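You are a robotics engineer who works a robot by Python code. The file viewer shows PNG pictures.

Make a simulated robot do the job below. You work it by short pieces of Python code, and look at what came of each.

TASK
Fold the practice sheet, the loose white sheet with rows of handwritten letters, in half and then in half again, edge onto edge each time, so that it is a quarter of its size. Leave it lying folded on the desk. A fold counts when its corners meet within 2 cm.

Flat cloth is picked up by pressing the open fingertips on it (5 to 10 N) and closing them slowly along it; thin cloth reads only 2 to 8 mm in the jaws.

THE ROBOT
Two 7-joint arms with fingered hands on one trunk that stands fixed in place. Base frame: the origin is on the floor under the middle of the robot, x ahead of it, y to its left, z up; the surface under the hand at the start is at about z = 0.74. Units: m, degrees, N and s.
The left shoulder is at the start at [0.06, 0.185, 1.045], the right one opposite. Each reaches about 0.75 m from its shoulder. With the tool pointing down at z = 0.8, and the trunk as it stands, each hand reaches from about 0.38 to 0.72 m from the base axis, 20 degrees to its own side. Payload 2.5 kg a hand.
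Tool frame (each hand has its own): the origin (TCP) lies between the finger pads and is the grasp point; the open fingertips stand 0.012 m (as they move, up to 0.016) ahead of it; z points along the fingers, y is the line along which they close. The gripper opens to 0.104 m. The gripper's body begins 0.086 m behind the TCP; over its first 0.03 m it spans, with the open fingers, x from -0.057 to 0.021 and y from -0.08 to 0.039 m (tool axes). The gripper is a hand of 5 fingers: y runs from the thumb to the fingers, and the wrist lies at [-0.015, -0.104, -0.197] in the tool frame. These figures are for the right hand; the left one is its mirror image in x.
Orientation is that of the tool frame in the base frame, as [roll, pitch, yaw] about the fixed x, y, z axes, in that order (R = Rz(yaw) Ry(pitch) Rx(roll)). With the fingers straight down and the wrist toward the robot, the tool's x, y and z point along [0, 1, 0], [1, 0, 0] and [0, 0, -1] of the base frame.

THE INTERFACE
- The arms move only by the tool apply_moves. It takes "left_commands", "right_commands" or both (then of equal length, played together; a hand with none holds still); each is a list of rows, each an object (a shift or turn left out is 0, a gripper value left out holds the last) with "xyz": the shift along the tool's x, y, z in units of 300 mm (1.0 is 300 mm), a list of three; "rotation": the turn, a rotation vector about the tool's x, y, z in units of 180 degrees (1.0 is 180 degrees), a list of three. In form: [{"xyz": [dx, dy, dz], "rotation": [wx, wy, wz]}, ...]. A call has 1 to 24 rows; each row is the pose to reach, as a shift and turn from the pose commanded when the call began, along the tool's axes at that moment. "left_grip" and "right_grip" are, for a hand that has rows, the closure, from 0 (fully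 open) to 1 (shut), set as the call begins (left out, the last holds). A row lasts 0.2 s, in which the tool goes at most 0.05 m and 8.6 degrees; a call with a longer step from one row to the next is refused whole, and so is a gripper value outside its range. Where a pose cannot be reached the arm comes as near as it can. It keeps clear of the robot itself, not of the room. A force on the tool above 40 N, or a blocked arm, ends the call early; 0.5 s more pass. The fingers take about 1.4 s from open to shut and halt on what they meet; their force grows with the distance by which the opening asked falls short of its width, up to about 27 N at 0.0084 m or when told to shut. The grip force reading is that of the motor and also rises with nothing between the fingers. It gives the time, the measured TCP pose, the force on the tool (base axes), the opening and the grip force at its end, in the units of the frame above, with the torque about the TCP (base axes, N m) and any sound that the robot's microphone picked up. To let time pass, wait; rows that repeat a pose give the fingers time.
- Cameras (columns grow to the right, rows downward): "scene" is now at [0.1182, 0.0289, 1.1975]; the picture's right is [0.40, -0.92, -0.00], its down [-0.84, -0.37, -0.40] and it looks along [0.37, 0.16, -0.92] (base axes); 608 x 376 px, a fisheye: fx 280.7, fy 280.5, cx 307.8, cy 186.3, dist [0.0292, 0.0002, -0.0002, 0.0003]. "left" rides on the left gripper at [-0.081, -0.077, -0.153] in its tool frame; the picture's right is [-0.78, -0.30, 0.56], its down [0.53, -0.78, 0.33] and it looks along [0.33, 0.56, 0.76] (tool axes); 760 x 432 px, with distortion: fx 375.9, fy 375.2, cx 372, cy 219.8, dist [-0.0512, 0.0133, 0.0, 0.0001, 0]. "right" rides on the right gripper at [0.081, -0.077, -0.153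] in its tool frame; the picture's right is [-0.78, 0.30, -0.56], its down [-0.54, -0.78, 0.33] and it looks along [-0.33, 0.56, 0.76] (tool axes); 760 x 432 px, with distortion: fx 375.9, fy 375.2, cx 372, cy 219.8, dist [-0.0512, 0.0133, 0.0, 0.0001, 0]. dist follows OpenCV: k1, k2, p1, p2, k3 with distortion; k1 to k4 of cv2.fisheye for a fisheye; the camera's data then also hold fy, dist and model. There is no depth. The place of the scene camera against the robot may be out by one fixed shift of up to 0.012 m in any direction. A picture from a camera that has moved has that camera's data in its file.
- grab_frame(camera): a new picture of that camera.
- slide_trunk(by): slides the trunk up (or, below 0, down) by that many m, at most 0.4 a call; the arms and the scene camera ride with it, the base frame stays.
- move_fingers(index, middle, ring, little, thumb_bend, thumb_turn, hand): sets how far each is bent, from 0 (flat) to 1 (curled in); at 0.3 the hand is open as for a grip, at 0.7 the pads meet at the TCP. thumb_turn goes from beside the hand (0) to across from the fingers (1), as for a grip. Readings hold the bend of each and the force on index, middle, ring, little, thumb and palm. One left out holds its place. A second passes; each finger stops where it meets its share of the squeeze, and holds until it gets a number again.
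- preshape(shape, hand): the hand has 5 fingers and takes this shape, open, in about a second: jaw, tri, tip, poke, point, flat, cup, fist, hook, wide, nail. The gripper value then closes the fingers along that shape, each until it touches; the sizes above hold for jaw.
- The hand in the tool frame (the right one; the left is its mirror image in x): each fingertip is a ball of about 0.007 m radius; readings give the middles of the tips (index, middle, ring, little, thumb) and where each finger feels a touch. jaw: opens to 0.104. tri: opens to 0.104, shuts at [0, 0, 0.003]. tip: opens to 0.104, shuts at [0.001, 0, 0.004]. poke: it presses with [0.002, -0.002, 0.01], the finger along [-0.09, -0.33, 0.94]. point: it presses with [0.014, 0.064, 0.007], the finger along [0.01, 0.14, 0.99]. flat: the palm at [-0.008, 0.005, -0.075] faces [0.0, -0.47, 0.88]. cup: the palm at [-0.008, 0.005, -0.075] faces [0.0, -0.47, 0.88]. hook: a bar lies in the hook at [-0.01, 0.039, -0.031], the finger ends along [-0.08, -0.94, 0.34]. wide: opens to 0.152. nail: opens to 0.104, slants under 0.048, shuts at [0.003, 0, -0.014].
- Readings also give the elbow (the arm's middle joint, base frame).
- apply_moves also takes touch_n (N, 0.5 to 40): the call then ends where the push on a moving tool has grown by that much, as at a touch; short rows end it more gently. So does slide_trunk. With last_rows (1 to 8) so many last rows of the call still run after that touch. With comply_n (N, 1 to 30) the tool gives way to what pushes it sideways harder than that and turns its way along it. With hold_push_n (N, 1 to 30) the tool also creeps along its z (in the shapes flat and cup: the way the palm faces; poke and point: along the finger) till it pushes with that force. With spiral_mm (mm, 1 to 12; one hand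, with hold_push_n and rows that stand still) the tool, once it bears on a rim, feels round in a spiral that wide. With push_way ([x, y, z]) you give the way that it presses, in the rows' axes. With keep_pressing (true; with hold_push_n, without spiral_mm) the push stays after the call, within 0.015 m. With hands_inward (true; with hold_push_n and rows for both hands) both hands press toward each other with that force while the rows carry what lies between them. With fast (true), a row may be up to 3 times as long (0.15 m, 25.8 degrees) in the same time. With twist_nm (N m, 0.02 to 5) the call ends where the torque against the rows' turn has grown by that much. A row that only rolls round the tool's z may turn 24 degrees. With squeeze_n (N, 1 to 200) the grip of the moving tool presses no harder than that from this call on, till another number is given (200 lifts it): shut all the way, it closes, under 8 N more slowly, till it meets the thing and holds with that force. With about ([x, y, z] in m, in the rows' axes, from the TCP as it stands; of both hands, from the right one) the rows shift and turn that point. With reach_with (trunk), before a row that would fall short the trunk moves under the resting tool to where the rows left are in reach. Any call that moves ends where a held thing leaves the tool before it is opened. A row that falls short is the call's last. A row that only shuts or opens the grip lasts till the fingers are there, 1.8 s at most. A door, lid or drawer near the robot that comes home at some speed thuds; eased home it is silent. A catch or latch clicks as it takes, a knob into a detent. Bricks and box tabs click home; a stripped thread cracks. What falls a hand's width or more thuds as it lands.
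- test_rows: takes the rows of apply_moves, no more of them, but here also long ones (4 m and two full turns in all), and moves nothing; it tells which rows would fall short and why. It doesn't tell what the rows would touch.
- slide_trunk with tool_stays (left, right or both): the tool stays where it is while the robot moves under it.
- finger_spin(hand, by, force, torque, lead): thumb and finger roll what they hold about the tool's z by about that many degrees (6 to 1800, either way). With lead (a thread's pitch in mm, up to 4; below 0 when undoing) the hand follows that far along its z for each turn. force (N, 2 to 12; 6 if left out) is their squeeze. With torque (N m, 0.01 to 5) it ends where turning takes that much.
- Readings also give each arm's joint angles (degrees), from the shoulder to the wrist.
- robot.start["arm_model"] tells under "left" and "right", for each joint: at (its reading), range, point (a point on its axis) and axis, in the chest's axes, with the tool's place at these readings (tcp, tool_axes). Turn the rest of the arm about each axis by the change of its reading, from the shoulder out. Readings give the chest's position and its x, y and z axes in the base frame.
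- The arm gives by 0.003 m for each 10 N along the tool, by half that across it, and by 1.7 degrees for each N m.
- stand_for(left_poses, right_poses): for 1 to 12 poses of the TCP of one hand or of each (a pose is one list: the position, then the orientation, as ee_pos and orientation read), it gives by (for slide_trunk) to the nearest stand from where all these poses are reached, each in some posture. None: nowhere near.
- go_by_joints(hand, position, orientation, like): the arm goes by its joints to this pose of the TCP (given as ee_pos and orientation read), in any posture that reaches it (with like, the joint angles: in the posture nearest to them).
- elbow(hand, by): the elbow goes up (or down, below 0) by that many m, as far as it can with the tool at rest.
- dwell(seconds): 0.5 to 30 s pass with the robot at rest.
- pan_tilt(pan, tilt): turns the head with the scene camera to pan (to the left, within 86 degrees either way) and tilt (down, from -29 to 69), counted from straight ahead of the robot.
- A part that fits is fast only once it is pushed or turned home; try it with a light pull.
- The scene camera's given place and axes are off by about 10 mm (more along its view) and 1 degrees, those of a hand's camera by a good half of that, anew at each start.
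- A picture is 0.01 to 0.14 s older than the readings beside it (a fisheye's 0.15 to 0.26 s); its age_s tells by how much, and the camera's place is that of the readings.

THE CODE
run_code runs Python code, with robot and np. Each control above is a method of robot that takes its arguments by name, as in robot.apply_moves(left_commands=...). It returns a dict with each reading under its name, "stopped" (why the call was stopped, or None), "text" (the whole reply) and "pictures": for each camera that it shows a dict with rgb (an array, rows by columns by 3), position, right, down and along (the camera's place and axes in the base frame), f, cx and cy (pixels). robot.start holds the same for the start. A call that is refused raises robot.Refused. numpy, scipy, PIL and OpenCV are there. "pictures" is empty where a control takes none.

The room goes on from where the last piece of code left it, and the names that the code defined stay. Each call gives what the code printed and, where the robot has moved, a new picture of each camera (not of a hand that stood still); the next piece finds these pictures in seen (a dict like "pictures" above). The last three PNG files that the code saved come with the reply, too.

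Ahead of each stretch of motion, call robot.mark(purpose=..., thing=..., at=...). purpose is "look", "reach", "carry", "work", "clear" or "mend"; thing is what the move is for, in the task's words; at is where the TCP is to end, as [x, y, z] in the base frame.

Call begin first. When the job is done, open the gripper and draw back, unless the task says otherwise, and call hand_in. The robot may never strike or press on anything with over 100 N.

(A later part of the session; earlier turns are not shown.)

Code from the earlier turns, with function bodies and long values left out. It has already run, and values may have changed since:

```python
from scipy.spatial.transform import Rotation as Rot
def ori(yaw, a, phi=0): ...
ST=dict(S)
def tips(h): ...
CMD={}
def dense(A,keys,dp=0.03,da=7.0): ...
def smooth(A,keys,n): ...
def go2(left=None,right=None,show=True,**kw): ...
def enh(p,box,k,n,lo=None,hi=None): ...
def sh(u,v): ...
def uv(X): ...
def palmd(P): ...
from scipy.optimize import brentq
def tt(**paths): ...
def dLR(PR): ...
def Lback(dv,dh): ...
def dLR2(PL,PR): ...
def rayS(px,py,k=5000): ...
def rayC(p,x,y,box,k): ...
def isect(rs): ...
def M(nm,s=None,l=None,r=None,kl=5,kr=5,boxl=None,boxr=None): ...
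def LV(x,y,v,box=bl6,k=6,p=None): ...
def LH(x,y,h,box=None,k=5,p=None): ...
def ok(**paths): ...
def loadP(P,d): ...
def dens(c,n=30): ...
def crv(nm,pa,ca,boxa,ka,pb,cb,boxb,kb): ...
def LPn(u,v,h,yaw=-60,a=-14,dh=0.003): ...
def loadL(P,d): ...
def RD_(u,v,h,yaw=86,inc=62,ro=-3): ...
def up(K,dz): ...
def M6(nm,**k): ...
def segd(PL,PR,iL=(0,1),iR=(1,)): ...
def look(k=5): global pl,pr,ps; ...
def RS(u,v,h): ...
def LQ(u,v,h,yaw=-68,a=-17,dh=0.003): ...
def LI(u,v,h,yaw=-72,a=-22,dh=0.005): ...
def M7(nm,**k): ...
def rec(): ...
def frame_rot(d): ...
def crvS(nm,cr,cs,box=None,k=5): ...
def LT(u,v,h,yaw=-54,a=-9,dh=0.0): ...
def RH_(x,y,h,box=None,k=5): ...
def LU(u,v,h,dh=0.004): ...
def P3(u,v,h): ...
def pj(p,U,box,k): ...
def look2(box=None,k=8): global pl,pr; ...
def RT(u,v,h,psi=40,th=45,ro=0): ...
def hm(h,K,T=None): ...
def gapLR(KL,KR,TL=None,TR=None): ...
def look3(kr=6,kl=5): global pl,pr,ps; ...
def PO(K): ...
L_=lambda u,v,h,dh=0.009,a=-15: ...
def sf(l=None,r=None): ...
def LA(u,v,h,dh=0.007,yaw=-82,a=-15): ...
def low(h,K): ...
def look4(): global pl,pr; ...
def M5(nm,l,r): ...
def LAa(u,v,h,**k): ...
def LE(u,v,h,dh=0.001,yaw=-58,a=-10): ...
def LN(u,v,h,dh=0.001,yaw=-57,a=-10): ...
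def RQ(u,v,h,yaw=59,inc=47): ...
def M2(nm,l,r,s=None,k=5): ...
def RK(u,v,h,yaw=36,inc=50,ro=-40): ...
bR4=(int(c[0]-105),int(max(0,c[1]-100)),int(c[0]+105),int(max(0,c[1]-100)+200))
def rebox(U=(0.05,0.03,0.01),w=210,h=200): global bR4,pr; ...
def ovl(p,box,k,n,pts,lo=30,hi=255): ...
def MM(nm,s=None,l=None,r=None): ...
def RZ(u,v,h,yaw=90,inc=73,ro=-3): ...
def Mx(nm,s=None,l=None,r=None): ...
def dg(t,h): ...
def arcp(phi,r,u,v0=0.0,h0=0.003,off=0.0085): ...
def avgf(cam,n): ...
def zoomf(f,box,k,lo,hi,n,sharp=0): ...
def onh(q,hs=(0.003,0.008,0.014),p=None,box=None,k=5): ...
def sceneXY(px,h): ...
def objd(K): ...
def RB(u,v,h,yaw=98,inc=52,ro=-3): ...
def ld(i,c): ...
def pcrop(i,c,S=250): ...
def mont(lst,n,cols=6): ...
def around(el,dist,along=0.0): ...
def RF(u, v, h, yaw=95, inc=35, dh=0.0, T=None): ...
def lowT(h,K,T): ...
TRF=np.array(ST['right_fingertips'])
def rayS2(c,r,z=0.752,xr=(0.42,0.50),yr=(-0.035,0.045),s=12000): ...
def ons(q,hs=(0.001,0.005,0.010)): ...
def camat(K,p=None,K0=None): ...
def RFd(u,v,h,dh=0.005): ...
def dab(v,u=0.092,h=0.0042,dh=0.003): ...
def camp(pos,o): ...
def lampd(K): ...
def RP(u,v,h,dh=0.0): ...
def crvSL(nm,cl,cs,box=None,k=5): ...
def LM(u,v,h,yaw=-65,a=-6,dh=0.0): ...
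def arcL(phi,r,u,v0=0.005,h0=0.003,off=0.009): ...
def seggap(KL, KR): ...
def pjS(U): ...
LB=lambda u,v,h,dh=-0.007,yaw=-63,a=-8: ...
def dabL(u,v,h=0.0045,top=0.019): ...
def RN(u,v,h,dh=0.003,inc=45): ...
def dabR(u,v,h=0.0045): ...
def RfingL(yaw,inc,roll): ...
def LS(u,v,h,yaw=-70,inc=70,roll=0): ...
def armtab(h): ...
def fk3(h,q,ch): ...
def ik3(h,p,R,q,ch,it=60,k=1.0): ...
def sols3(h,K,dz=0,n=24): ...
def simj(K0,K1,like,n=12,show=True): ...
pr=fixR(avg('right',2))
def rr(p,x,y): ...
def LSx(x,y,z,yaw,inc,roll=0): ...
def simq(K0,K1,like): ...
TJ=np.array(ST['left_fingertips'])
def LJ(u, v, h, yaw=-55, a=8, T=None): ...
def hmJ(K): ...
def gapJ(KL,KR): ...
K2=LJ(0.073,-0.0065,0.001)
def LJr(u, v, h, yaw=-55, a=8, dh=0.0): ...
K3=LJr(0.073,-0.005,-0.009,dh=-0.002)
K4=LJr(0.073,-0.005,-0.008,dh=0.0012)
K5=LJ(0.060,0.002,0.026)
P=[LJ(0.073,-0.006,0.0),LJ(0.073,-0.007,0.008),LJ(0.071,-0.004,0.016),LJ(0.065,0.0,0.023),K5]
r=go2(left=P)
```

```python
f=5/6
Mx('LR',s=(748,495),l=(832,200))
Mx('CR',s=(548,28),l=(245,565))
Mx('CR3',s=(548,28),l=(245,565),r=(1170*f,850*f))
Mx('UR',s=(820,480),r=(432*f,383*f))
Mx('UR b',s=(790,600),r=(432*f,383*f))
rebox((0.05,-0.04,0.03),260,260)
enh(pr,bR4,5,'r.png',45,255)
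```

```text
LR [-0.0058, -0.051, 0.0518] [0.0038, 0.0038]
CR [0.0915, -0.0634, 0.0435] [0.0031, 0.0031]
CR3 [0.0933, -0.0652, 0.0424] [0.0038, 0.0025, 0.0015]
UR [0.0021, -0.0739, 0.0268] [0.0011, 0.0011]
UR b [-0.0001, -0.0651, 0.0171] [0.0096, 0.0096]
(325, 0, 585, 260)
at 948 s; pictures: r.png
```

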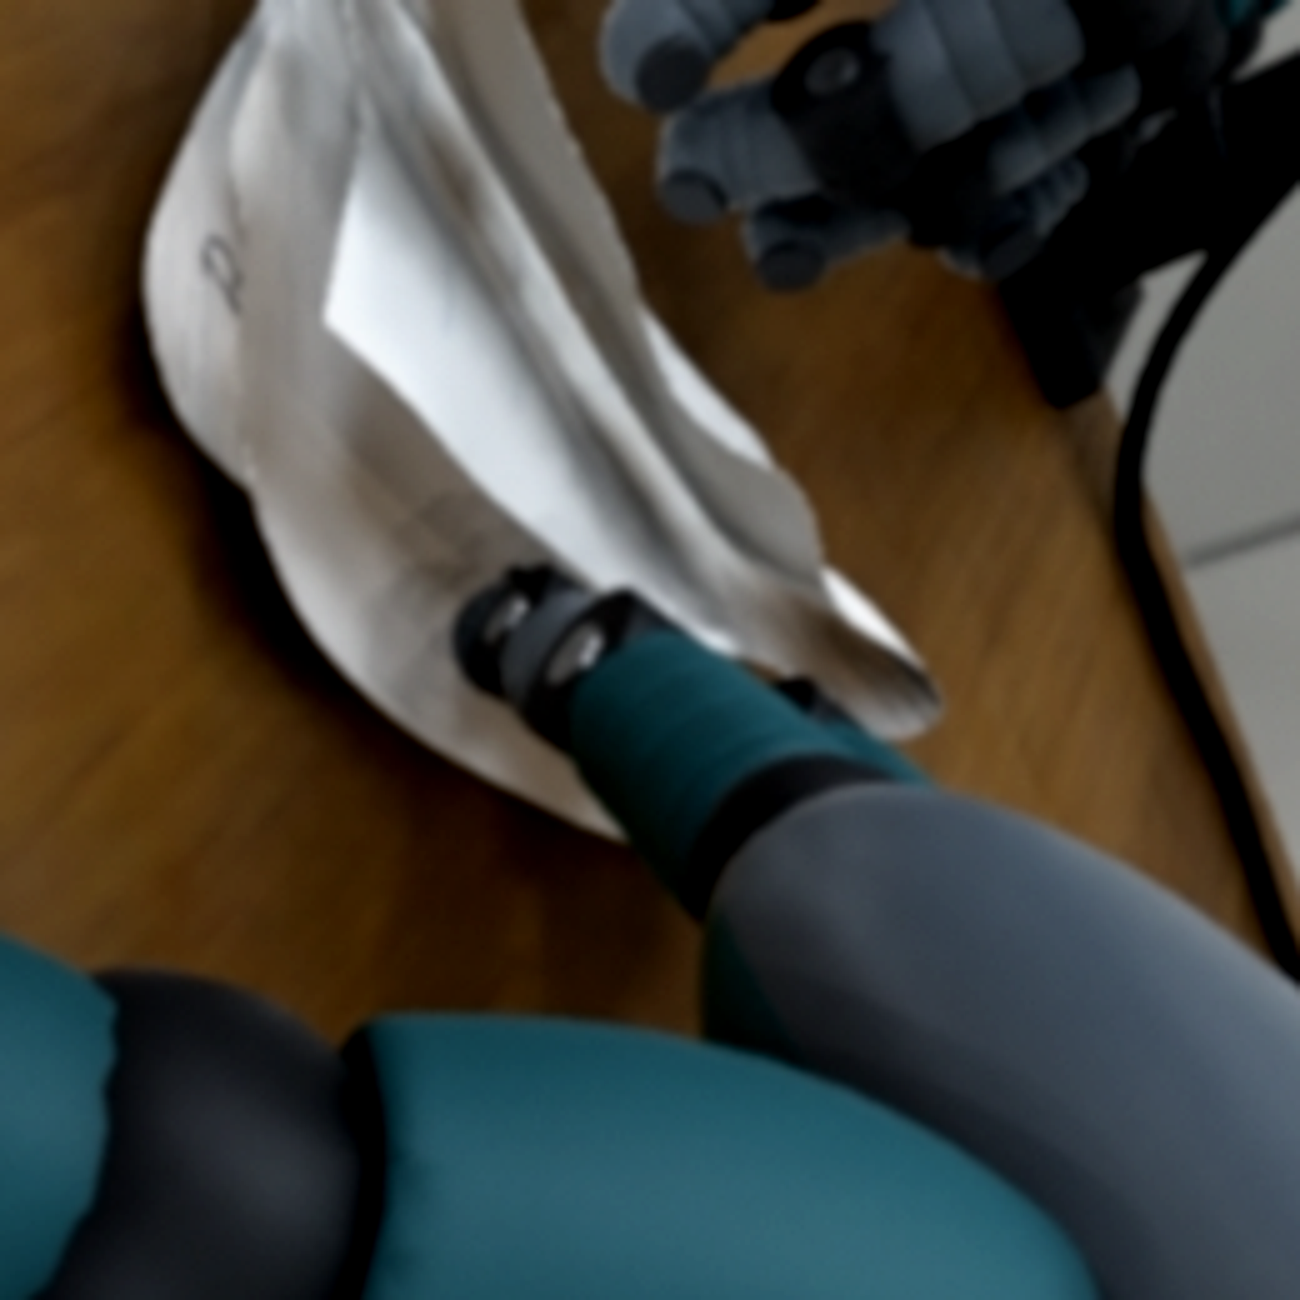

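```python
print('spine',ons((500,722)),ons((450,650)),ons((395,545)),ons((340,243)))
print(ST['right_wrist_force'])
bR4=(318,0,548,210)
Kp=LJr(0.024,-0.0085,-0.009,dh=0.0)
P=smooth(CMD['left'],[LJ(0.040,-0.002,0.026),LJ(0.026,-0.010,0.018),LJ(0.024,-0.011,0.008)],7)+dense(LJ(0.024,-0.011,0.008),[LJ(0.024,-0.010,0.002),Kp],dp=0.003,da=3)+[Kp]*6
print(len(P),min(np.min(palmd(K)) for K in P),lampd(Kp)); ok(left=P)
robot.mark(purpose='work',thing='practice sheet',at=Kp[0].tolist())
r=go2(left=P)
print(uv(tips('left')).round(4), r.get('left_mean force'), r.get('left_bend'))
look3()
```

```text
spine [[5, -5, 1], [3, -4, 5], [0, -3, 10]] [[23, -4, 1], [20, -2, 5], [17, -1, 10]] [[47, -4, 1], [44, -3, 5], [41, -2, 10]] [[105, -25, 1], [102, -23, 5], [98, -22, 10]]
[-0.3, 0.4, 2.2]
20 0.069 0.089
stopped: None t 952.5 chest [0.0012, 0.0017, 1.055]
left [0.3976, 0.0865, 0.738] [168.8, 6.4, 35.1] F [-3.9, 3.1, 18.3] w 0.1543 g 0.0 ff [0.1, 0.0, 0.0, 0.0, 0.0, 0.0] q [37.7, 57.6, -59.1, 114.2, 72.7, -38.9, -8.3]
[[ 0.0103 -0.0119  0.0064]
 [ 0.0271 -0.016   0.0076]
 [ 0.0437 -0.0106  0.0064]
 [ 0.0654 -0.0003  0.0222]
 [-0.093   0.098   0.0824]] [-3.11, 3.14, 17.42] [0.31, 0.28, 0.29, 0.3, 0.01, 0.05]
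R [[0.0813, -0.0659, 0.008]] L [[0.0103, -0.0119, 0.0064], [0.0271, -0.016, 0.0076]]
at 953 s; pictures: scene, left, r.png, s.png, l.png
```

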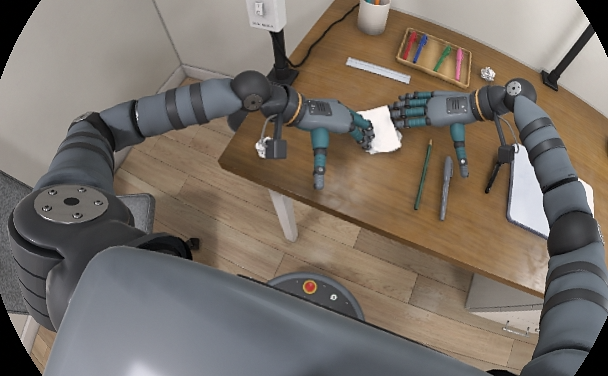

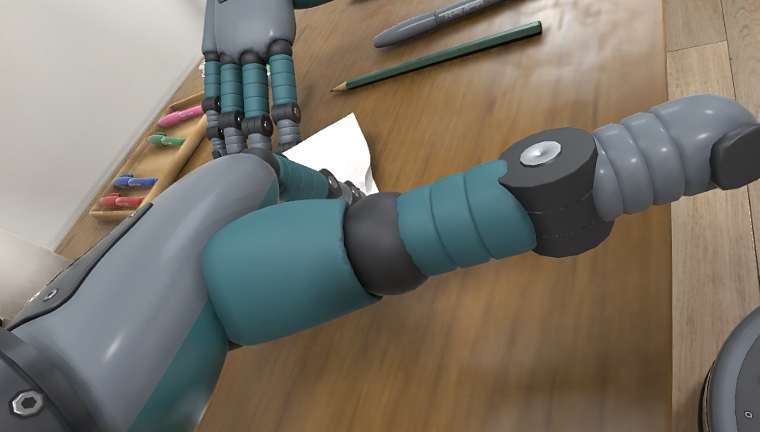

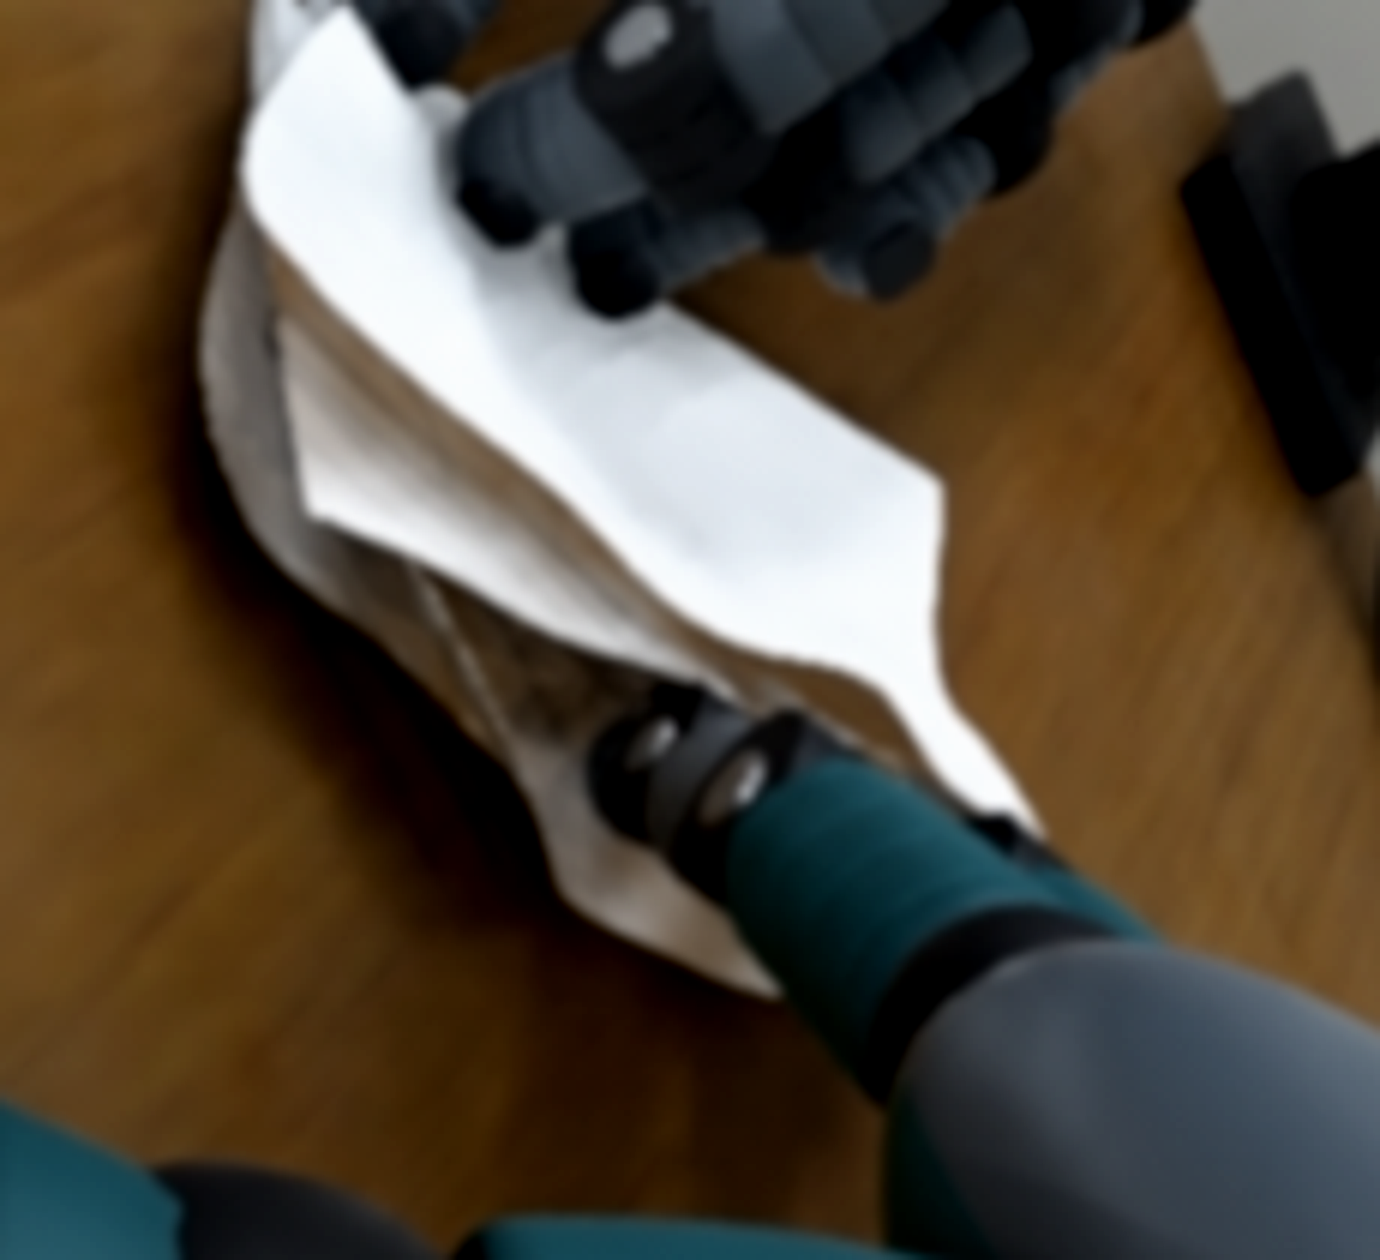

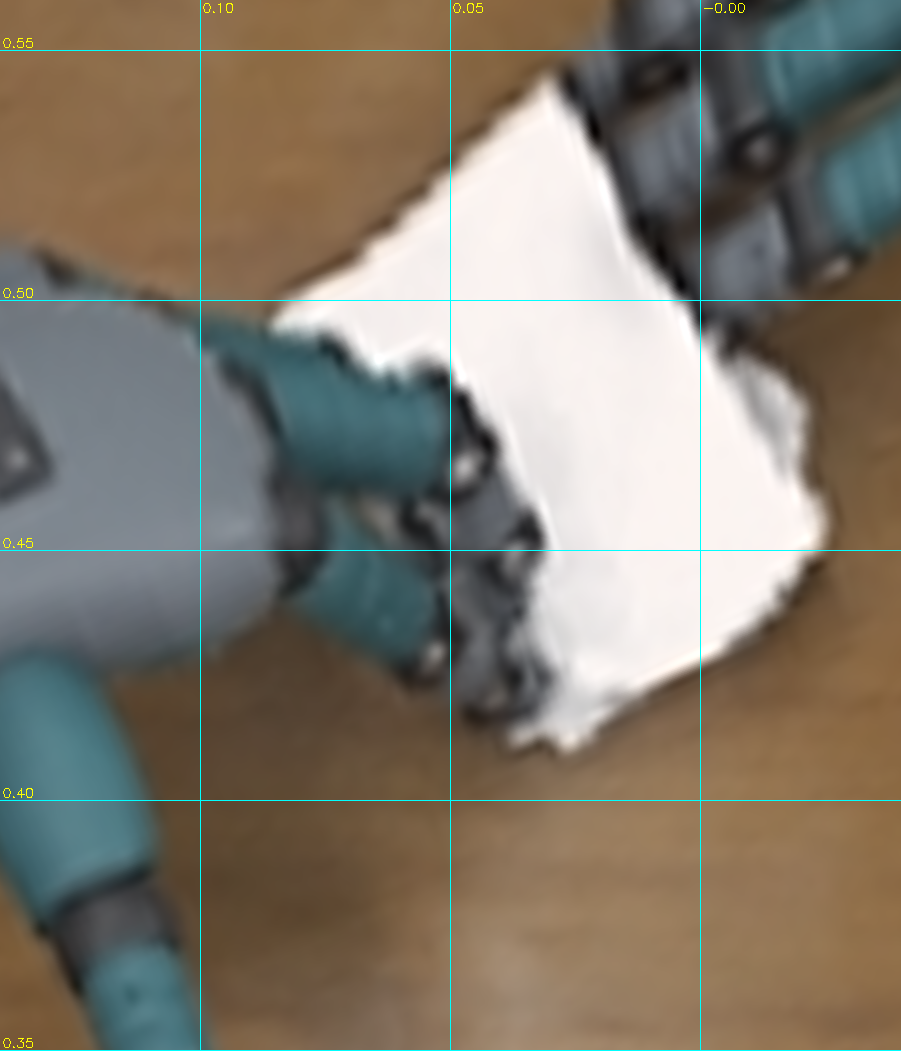

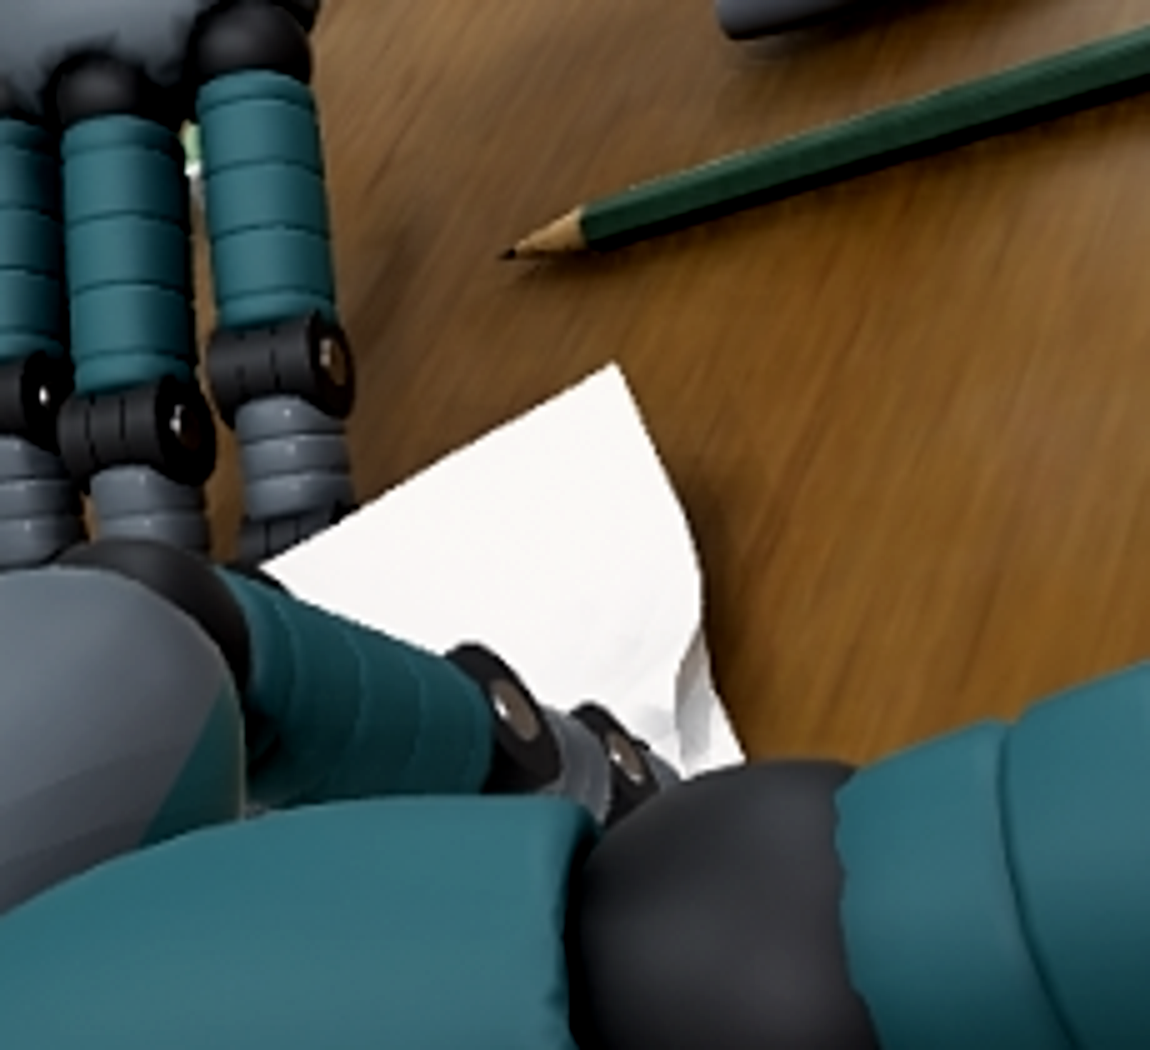

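```python
K5=LJ(0.040,0.002,0.026)
P=[LJ(0.025,-0.010,0.0),LJ(0.026,-0.011,0.008),LJ(0.028,-0.007,0.016),LJ(0.034,-0.001,0.023),K5]
ok(left=P)
robot.mark(purpose='reach',thing='practice sheet',at=K5[0].tolist())
r=go2(left=P)
look3()
```

```text
stopped: stopped in row 5 (left hand): the held thing left the tool; the commanded pose is now the measured one t 953.9 chest [0.0047, 0.0012, 1.055]
left [0.3972, 0.0942, 0.7569] [171.6, 7.0, 35.5] F [-0.8, 0.2, 1.2] w 0.1543 g 0.1 ff [0.0, 0.0, 0.1, 0.1, 0.1, 0.1] q [41.1, 58.8, -57.8, 115.5, 75.6, -44.9, -6.8]
stopped: None t 954.7 chest [0.0046, 0.0015, 1.0551]
left [0.4013, 0.1054, 0.7627] [171.5, 6.9, 35.3] F [0.2, 0.0, 0.2] w 0.1543 g 0.1 ff [0.1, 0.1, 0.0, 0.0, 0.1, 0.0] q [41.7, 60.1, -56.9, 115.0, 78.9, -45.3, -9.3]
R [[0.0822, -0.067, 0.0082]] L [[0.0227, 0.0025, 0.0285], [0.0396, 0.0025, 0.0266]]
at 955 s; pictures: scene, left, r.png, s.png, l.png
```

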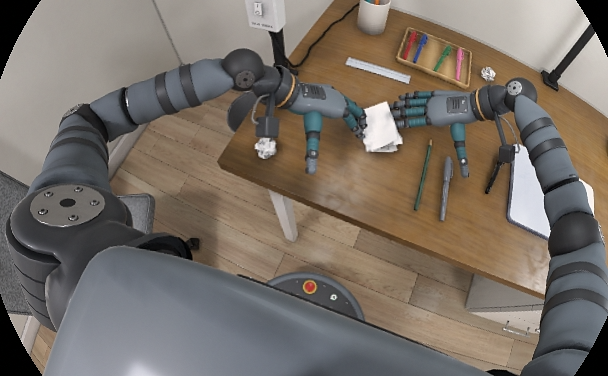

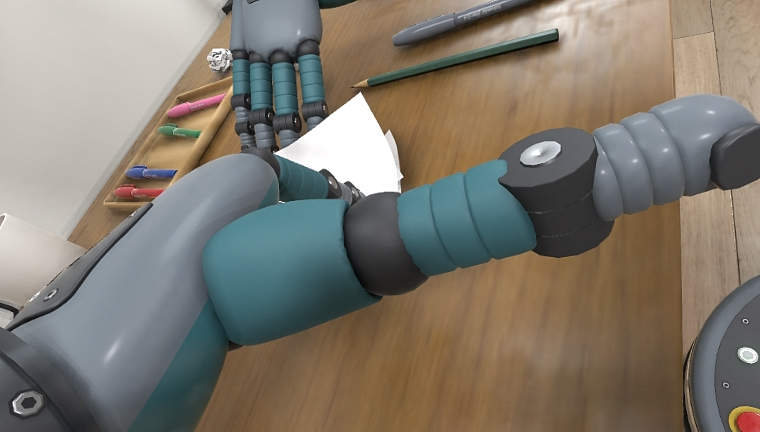

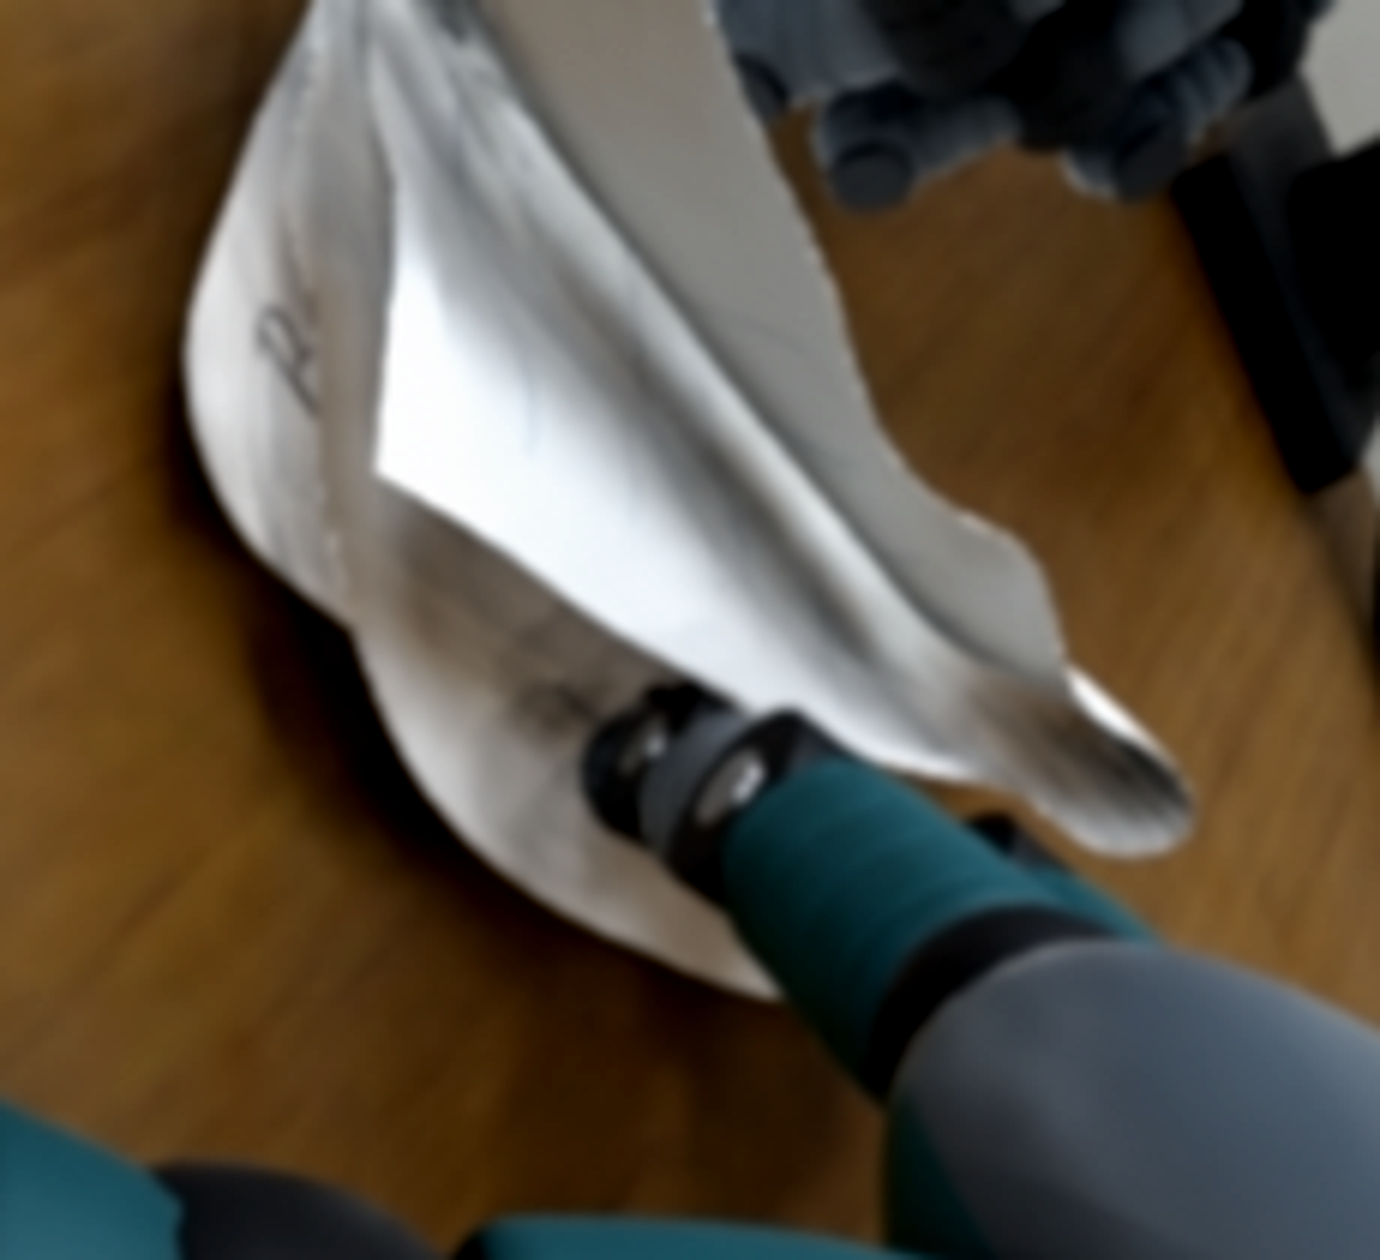

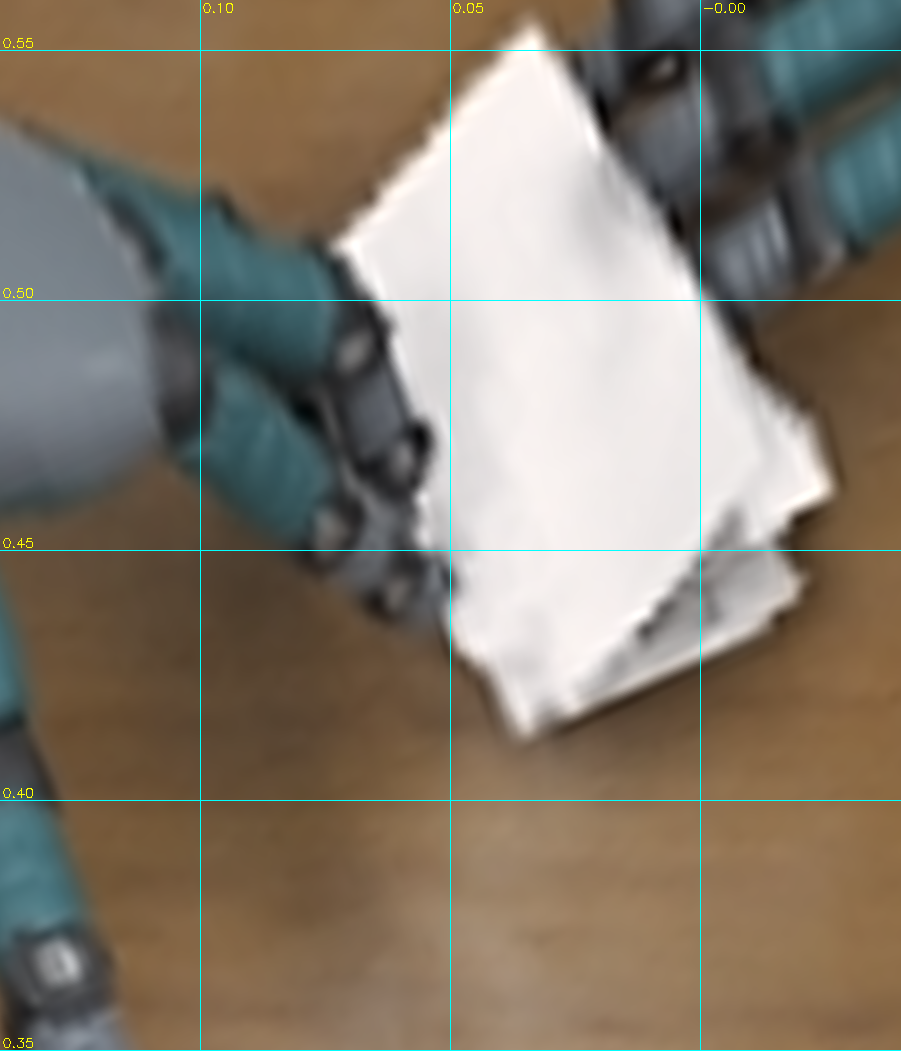

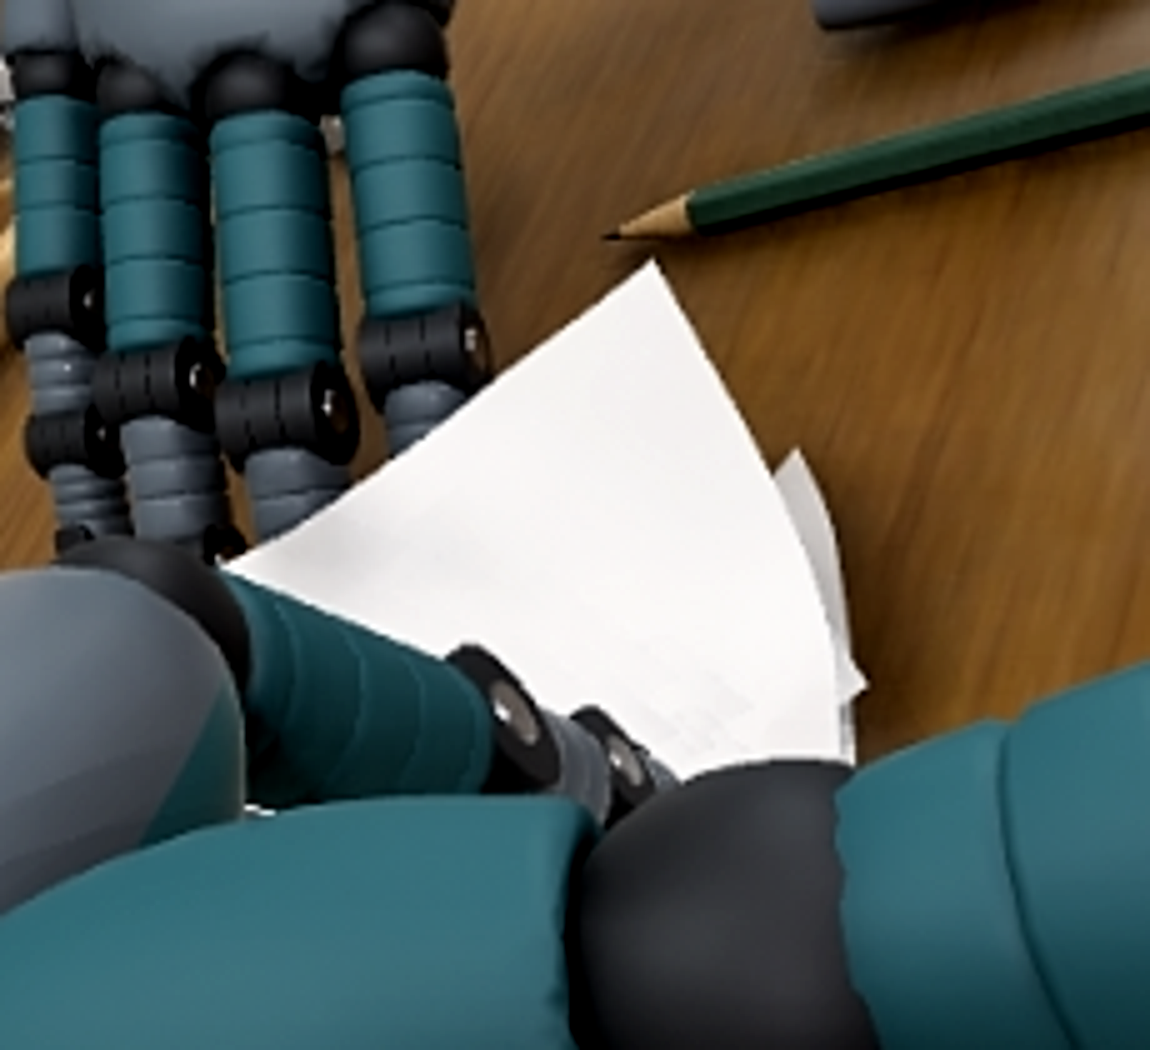

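```python
f=5/6
Mx('LR',s=(735,508),l=(653,260))
Mx('CR',s=(530,22),r=(1190*f,810*f))
Mx('UR',s=(833,490),r=(376*f,470*f),l=(797,448))
Mx('UR',s=(833,490),r=(376*f,470*f))
Mx('LL',s=(805,580),l=(868,685))
print(ST['right_wrist_force'])
print(TJ,TRF)
```

```text
LR [-0.0088, -0.0449, 0.0584] [0.0053, 0.0053]
CR [0.0927, -0.062, 0.0436] [0.0022, 0.0022]
UR [0.0038, -0.0756, 0.0143] [0.0044, 0.0072, 0.0046]
UR [0.0034, -0.0784, 0.0198] [0.0012, 0.0012]
LL [0.0238, -0.0934, -0.054] [0.0065, 0.0065]
[0.3, -0.4, 1.4]
[[-0.006   0.0542  0.0038]
 [ 0.0111  0.0587  0.0038]
 [ 0.027   0.0593  0.0006]
 [ 0.0474  0.0556 -0.0192]
 [-0.1062 -0.0473 -0.0838]] [[ 0.011   0.0959 -0.0244]
 [-0.0115  0.1062 -0.0194]
 [-0.033   0.0966 -0.0233]
 [-0.0533  0.0759 -0.0376]
 [ 0.1068 -0.0446 -0.0885]]
at 955 s; pictures: none, as the robot has not moved
```

```python
print('spine',ons((527,738)),ons((490,680)),ons((445,625)))
keys=[LJ(0.030,-0.012,0.032),LJ(0.024,-0.026,0.024),LJ(0.023,-0.0345,0.014),LJ(0.023,-0.036,0.0085)]
P=smooth(CMD['left'],keys,10)+[LJ(0.023,-0.0355,0.0062),LJ(0.023,-0.035,0.005),LJ(0.023,-0.035,0.005)]
PRb=RP(0.082,-0.066,0.0005)
A=CMD['right']; PR_=dense(A,[PRb],dp=0.001,da=1); PR_=PR_+[PRb]*(len(P)-len(PR_))
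print(len(P),min(np.min(palmd(K)) for K in P),min(gapJ(K,PRb) for K in P)); ok(left=P,right=PR_)
robot.mark(purpose='work',thing='practice sheet',at=P[-1][0].tolist())
r=go2(left=P,right=PR_)
print(uv(tips('left')).round(4))
look3()
```

```text
spine [[0, -8, 1], [-2, -7, 5], [-5, -6, 10]] [[14, -8, 1], [11, -6, 5], [8, -5, 10]] [[28, -5, 1], [25, -4, 5], [22, -3, 10]]
13 0.094 0.0227
stopped: None t 957.4 chest [0.0034, 0.0003, 1.0559]
left [0.405, 0.065, 0.7444] [171.2, 6.6, 34.9] F [-0.6, 0.9, 3.7] w 0.1544 g 0.0 ff [0.1, 0.0, 0.1, 0.0, 0.0, 0.1] q [41.6, 51.5, -59.6, 112.7, 68.9, -45.9, -2.9]
right [0.5362, -0.0812, 0.728] [-178.0, 13.9, -165.3] F [0.2, -1.7, 4.9] w 0.1681 g 0.1 ff [0.0, 0.0, 0.1, 0.0, 0.1, 0.1] q [62.7, 24.4, -63.1, 55.9, -84.7, 70.1, 90.3]
[[ 0.0057 -0.0345  0.0104]
 [ 0.0226 -0.0346  0.0086]
 [ 0.0392 -0.0336  0.0103]
 [ 0.0611 -0.024   0.0262]
 [-0.096   0.0729  0.0917]]
R [[0.0818, -0.0647, 0.0083]] L [[0.0057, -0.0345, 0.0104], [0.0226, -0.0346, 0.0086]]
at 957 s; pictures: scene, left, r.png, s.png, l.png
```

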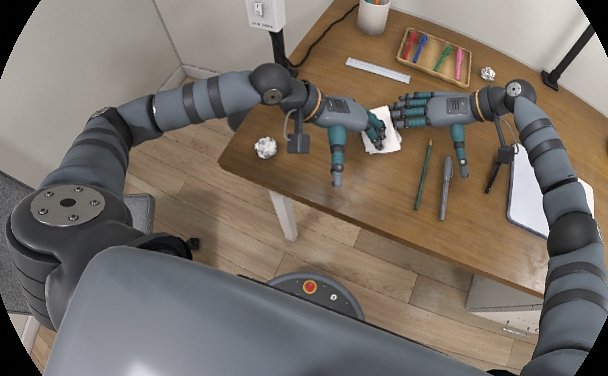

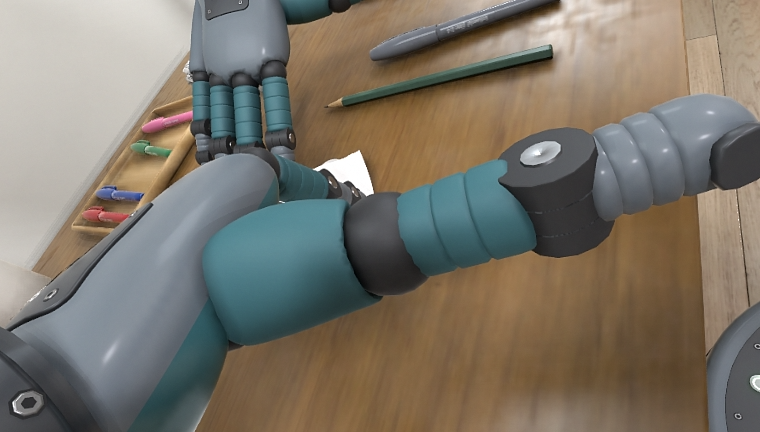

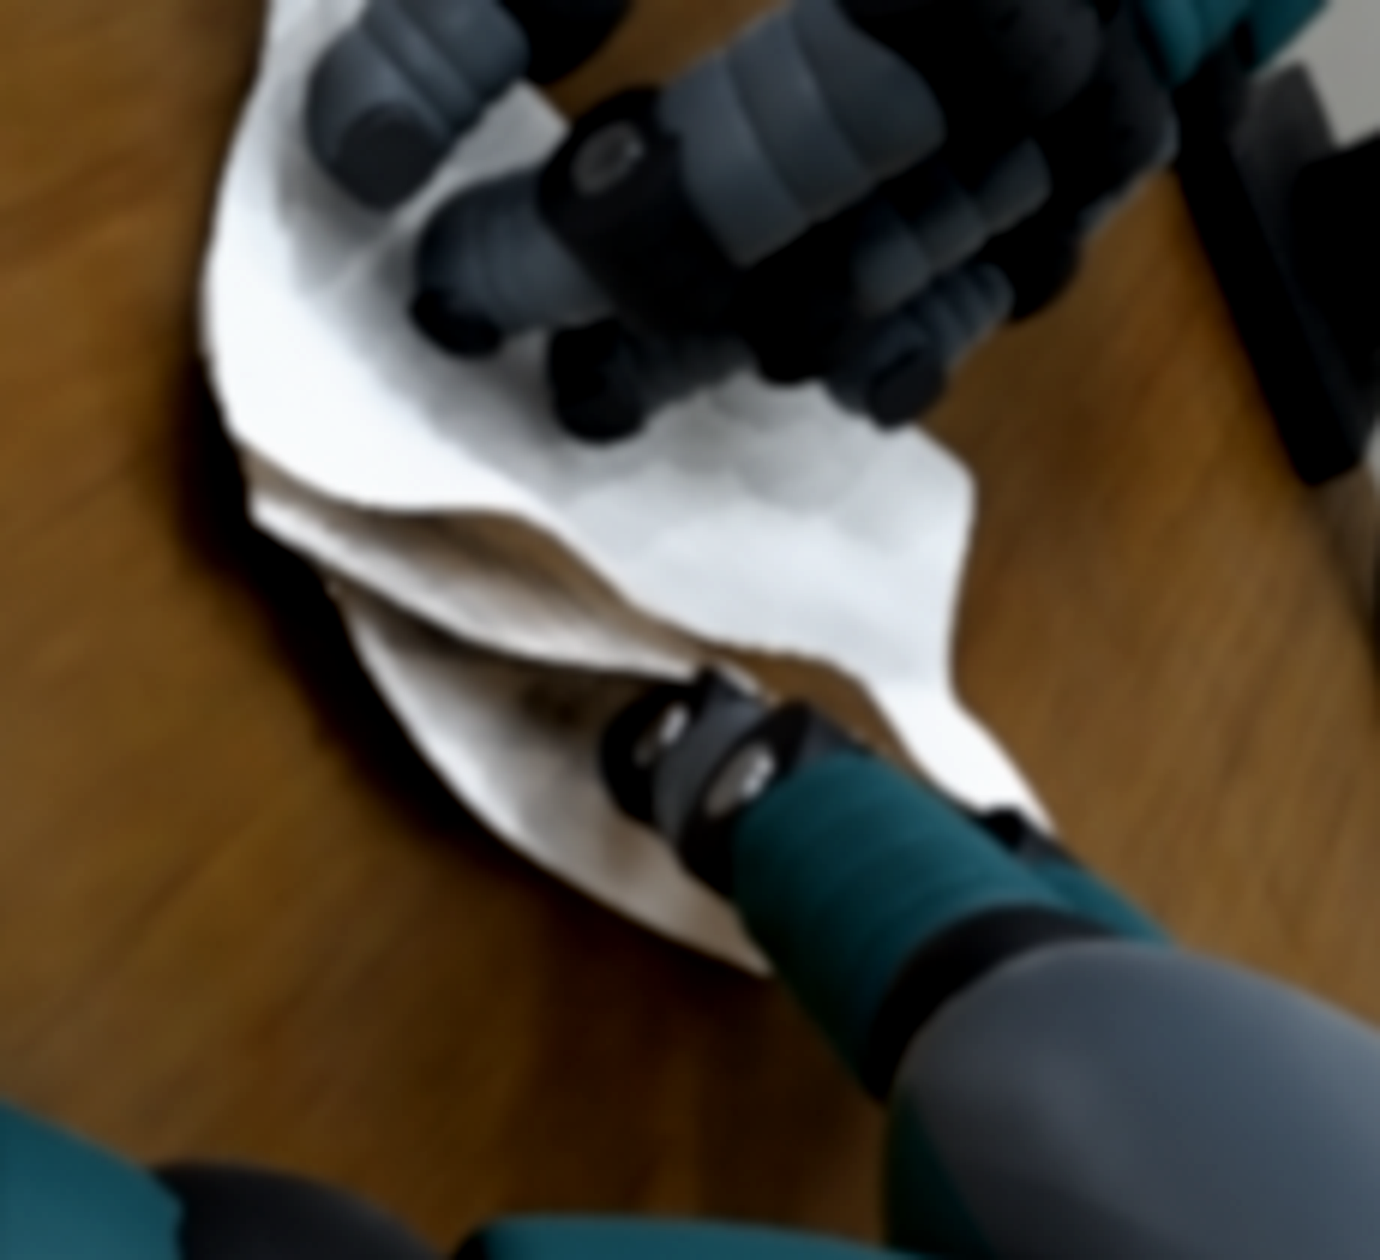

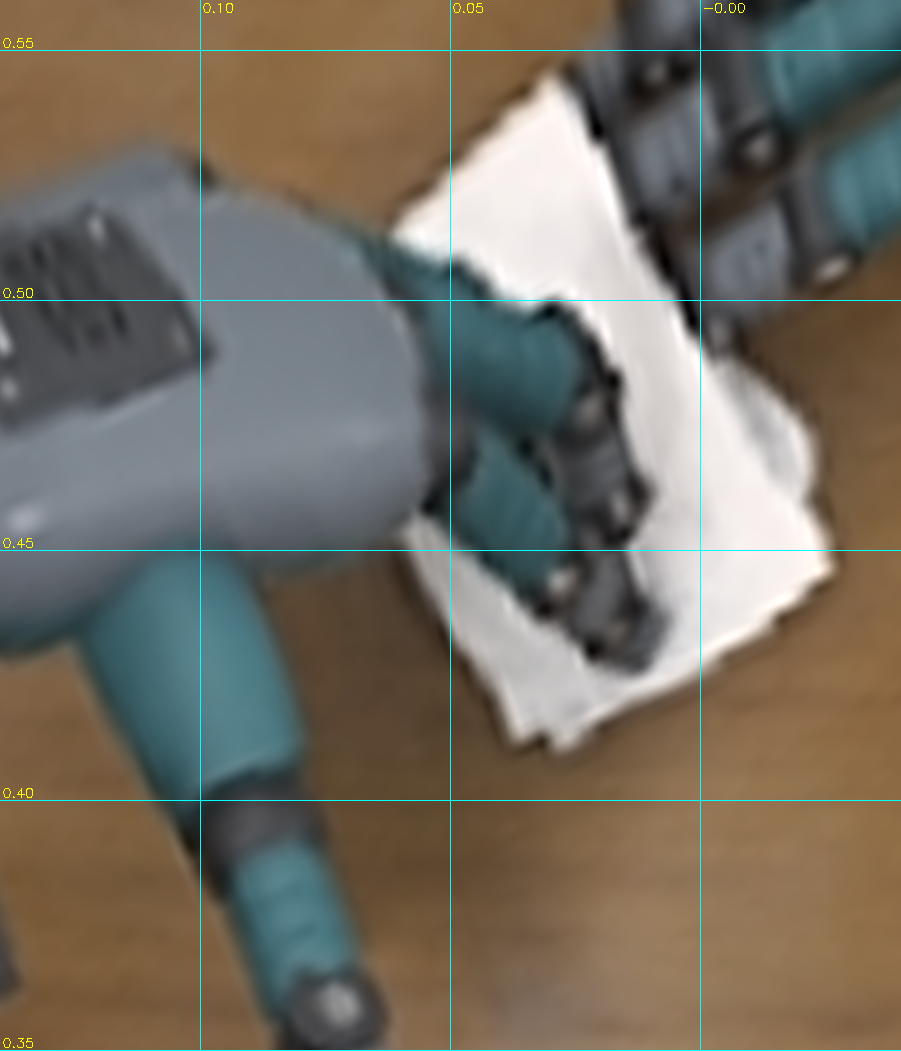

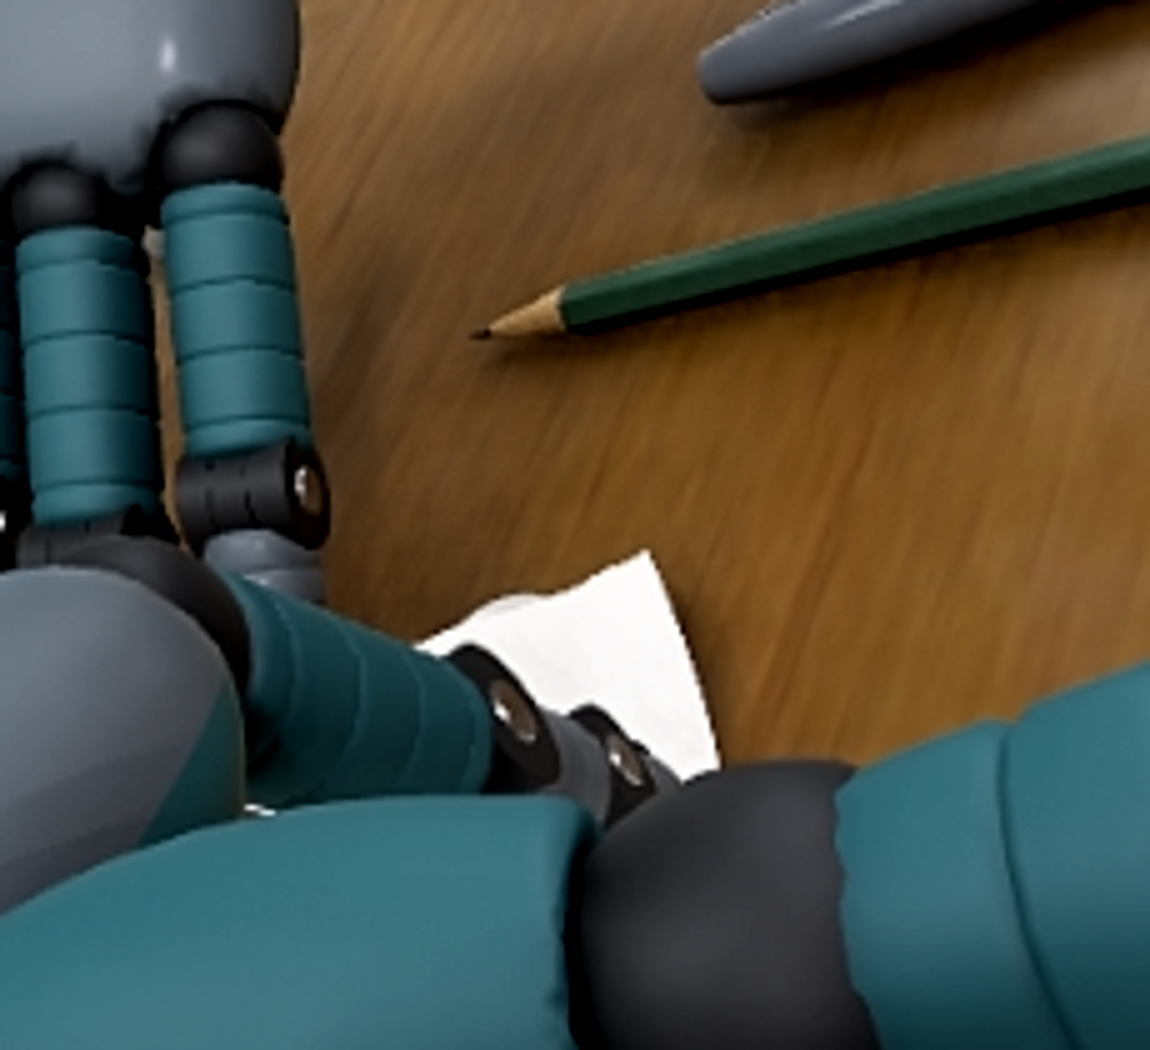

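```python
f=5/6
Mx('LR',s=(835,570),l=(648,550),r=(240*f,440*f))
print(ons((520,742)),ons((565,750)))
P=[LJ(0.023,v,0.0042) for v in np.linspace(-0.033,-0.023,6)]+[LJ(0.023,-0.023,0.0042)]
ok(left=P)
r=go2(left=P)
print(uv(tips('left')).round(4))
look3()
```

```text
LR [-0.0027, -0.0767, 0.01] [0.0031, 0.0015, 0.0017]
[[0, -7, 1], [-2, -6, 5], [-5, -4, 10]] [[-6, -14, 1], [-8, -13, 5], [-11, -11, 10]]
stopped: None t 959.1 chest [0.0036, 0.0001, 1.0558]
left [0.4002, 0.0756, 0.7446] [171.2, 6.6, 34.8] F [0.5, -1.1, 2.7] w 0.1546 g 0.1 ff [0.1, 0.1, 0.0, 0.1, 0.0, 0.0] q [40.5, 54.1, -59.2, 113.7, 70.6, -44.7, -4.6]
[[ 0.0071 -0.0237  0.0108]
 [ 0.0254 -0.027   0.009 ]
 [ 0.0401 -0.022   0.0105]
 [ 0.062  -0.0125  0.0264]
 [-0.0949  0.0847  0.0919]]
R [[0.0815, -0.0631, 0.0078]] L [[0.0071, -0.0237, 0.0108], [0.0254, -0.027, 0.009]]
at 959 s; pictures: scene, left, r.png, s.png, l.png
```

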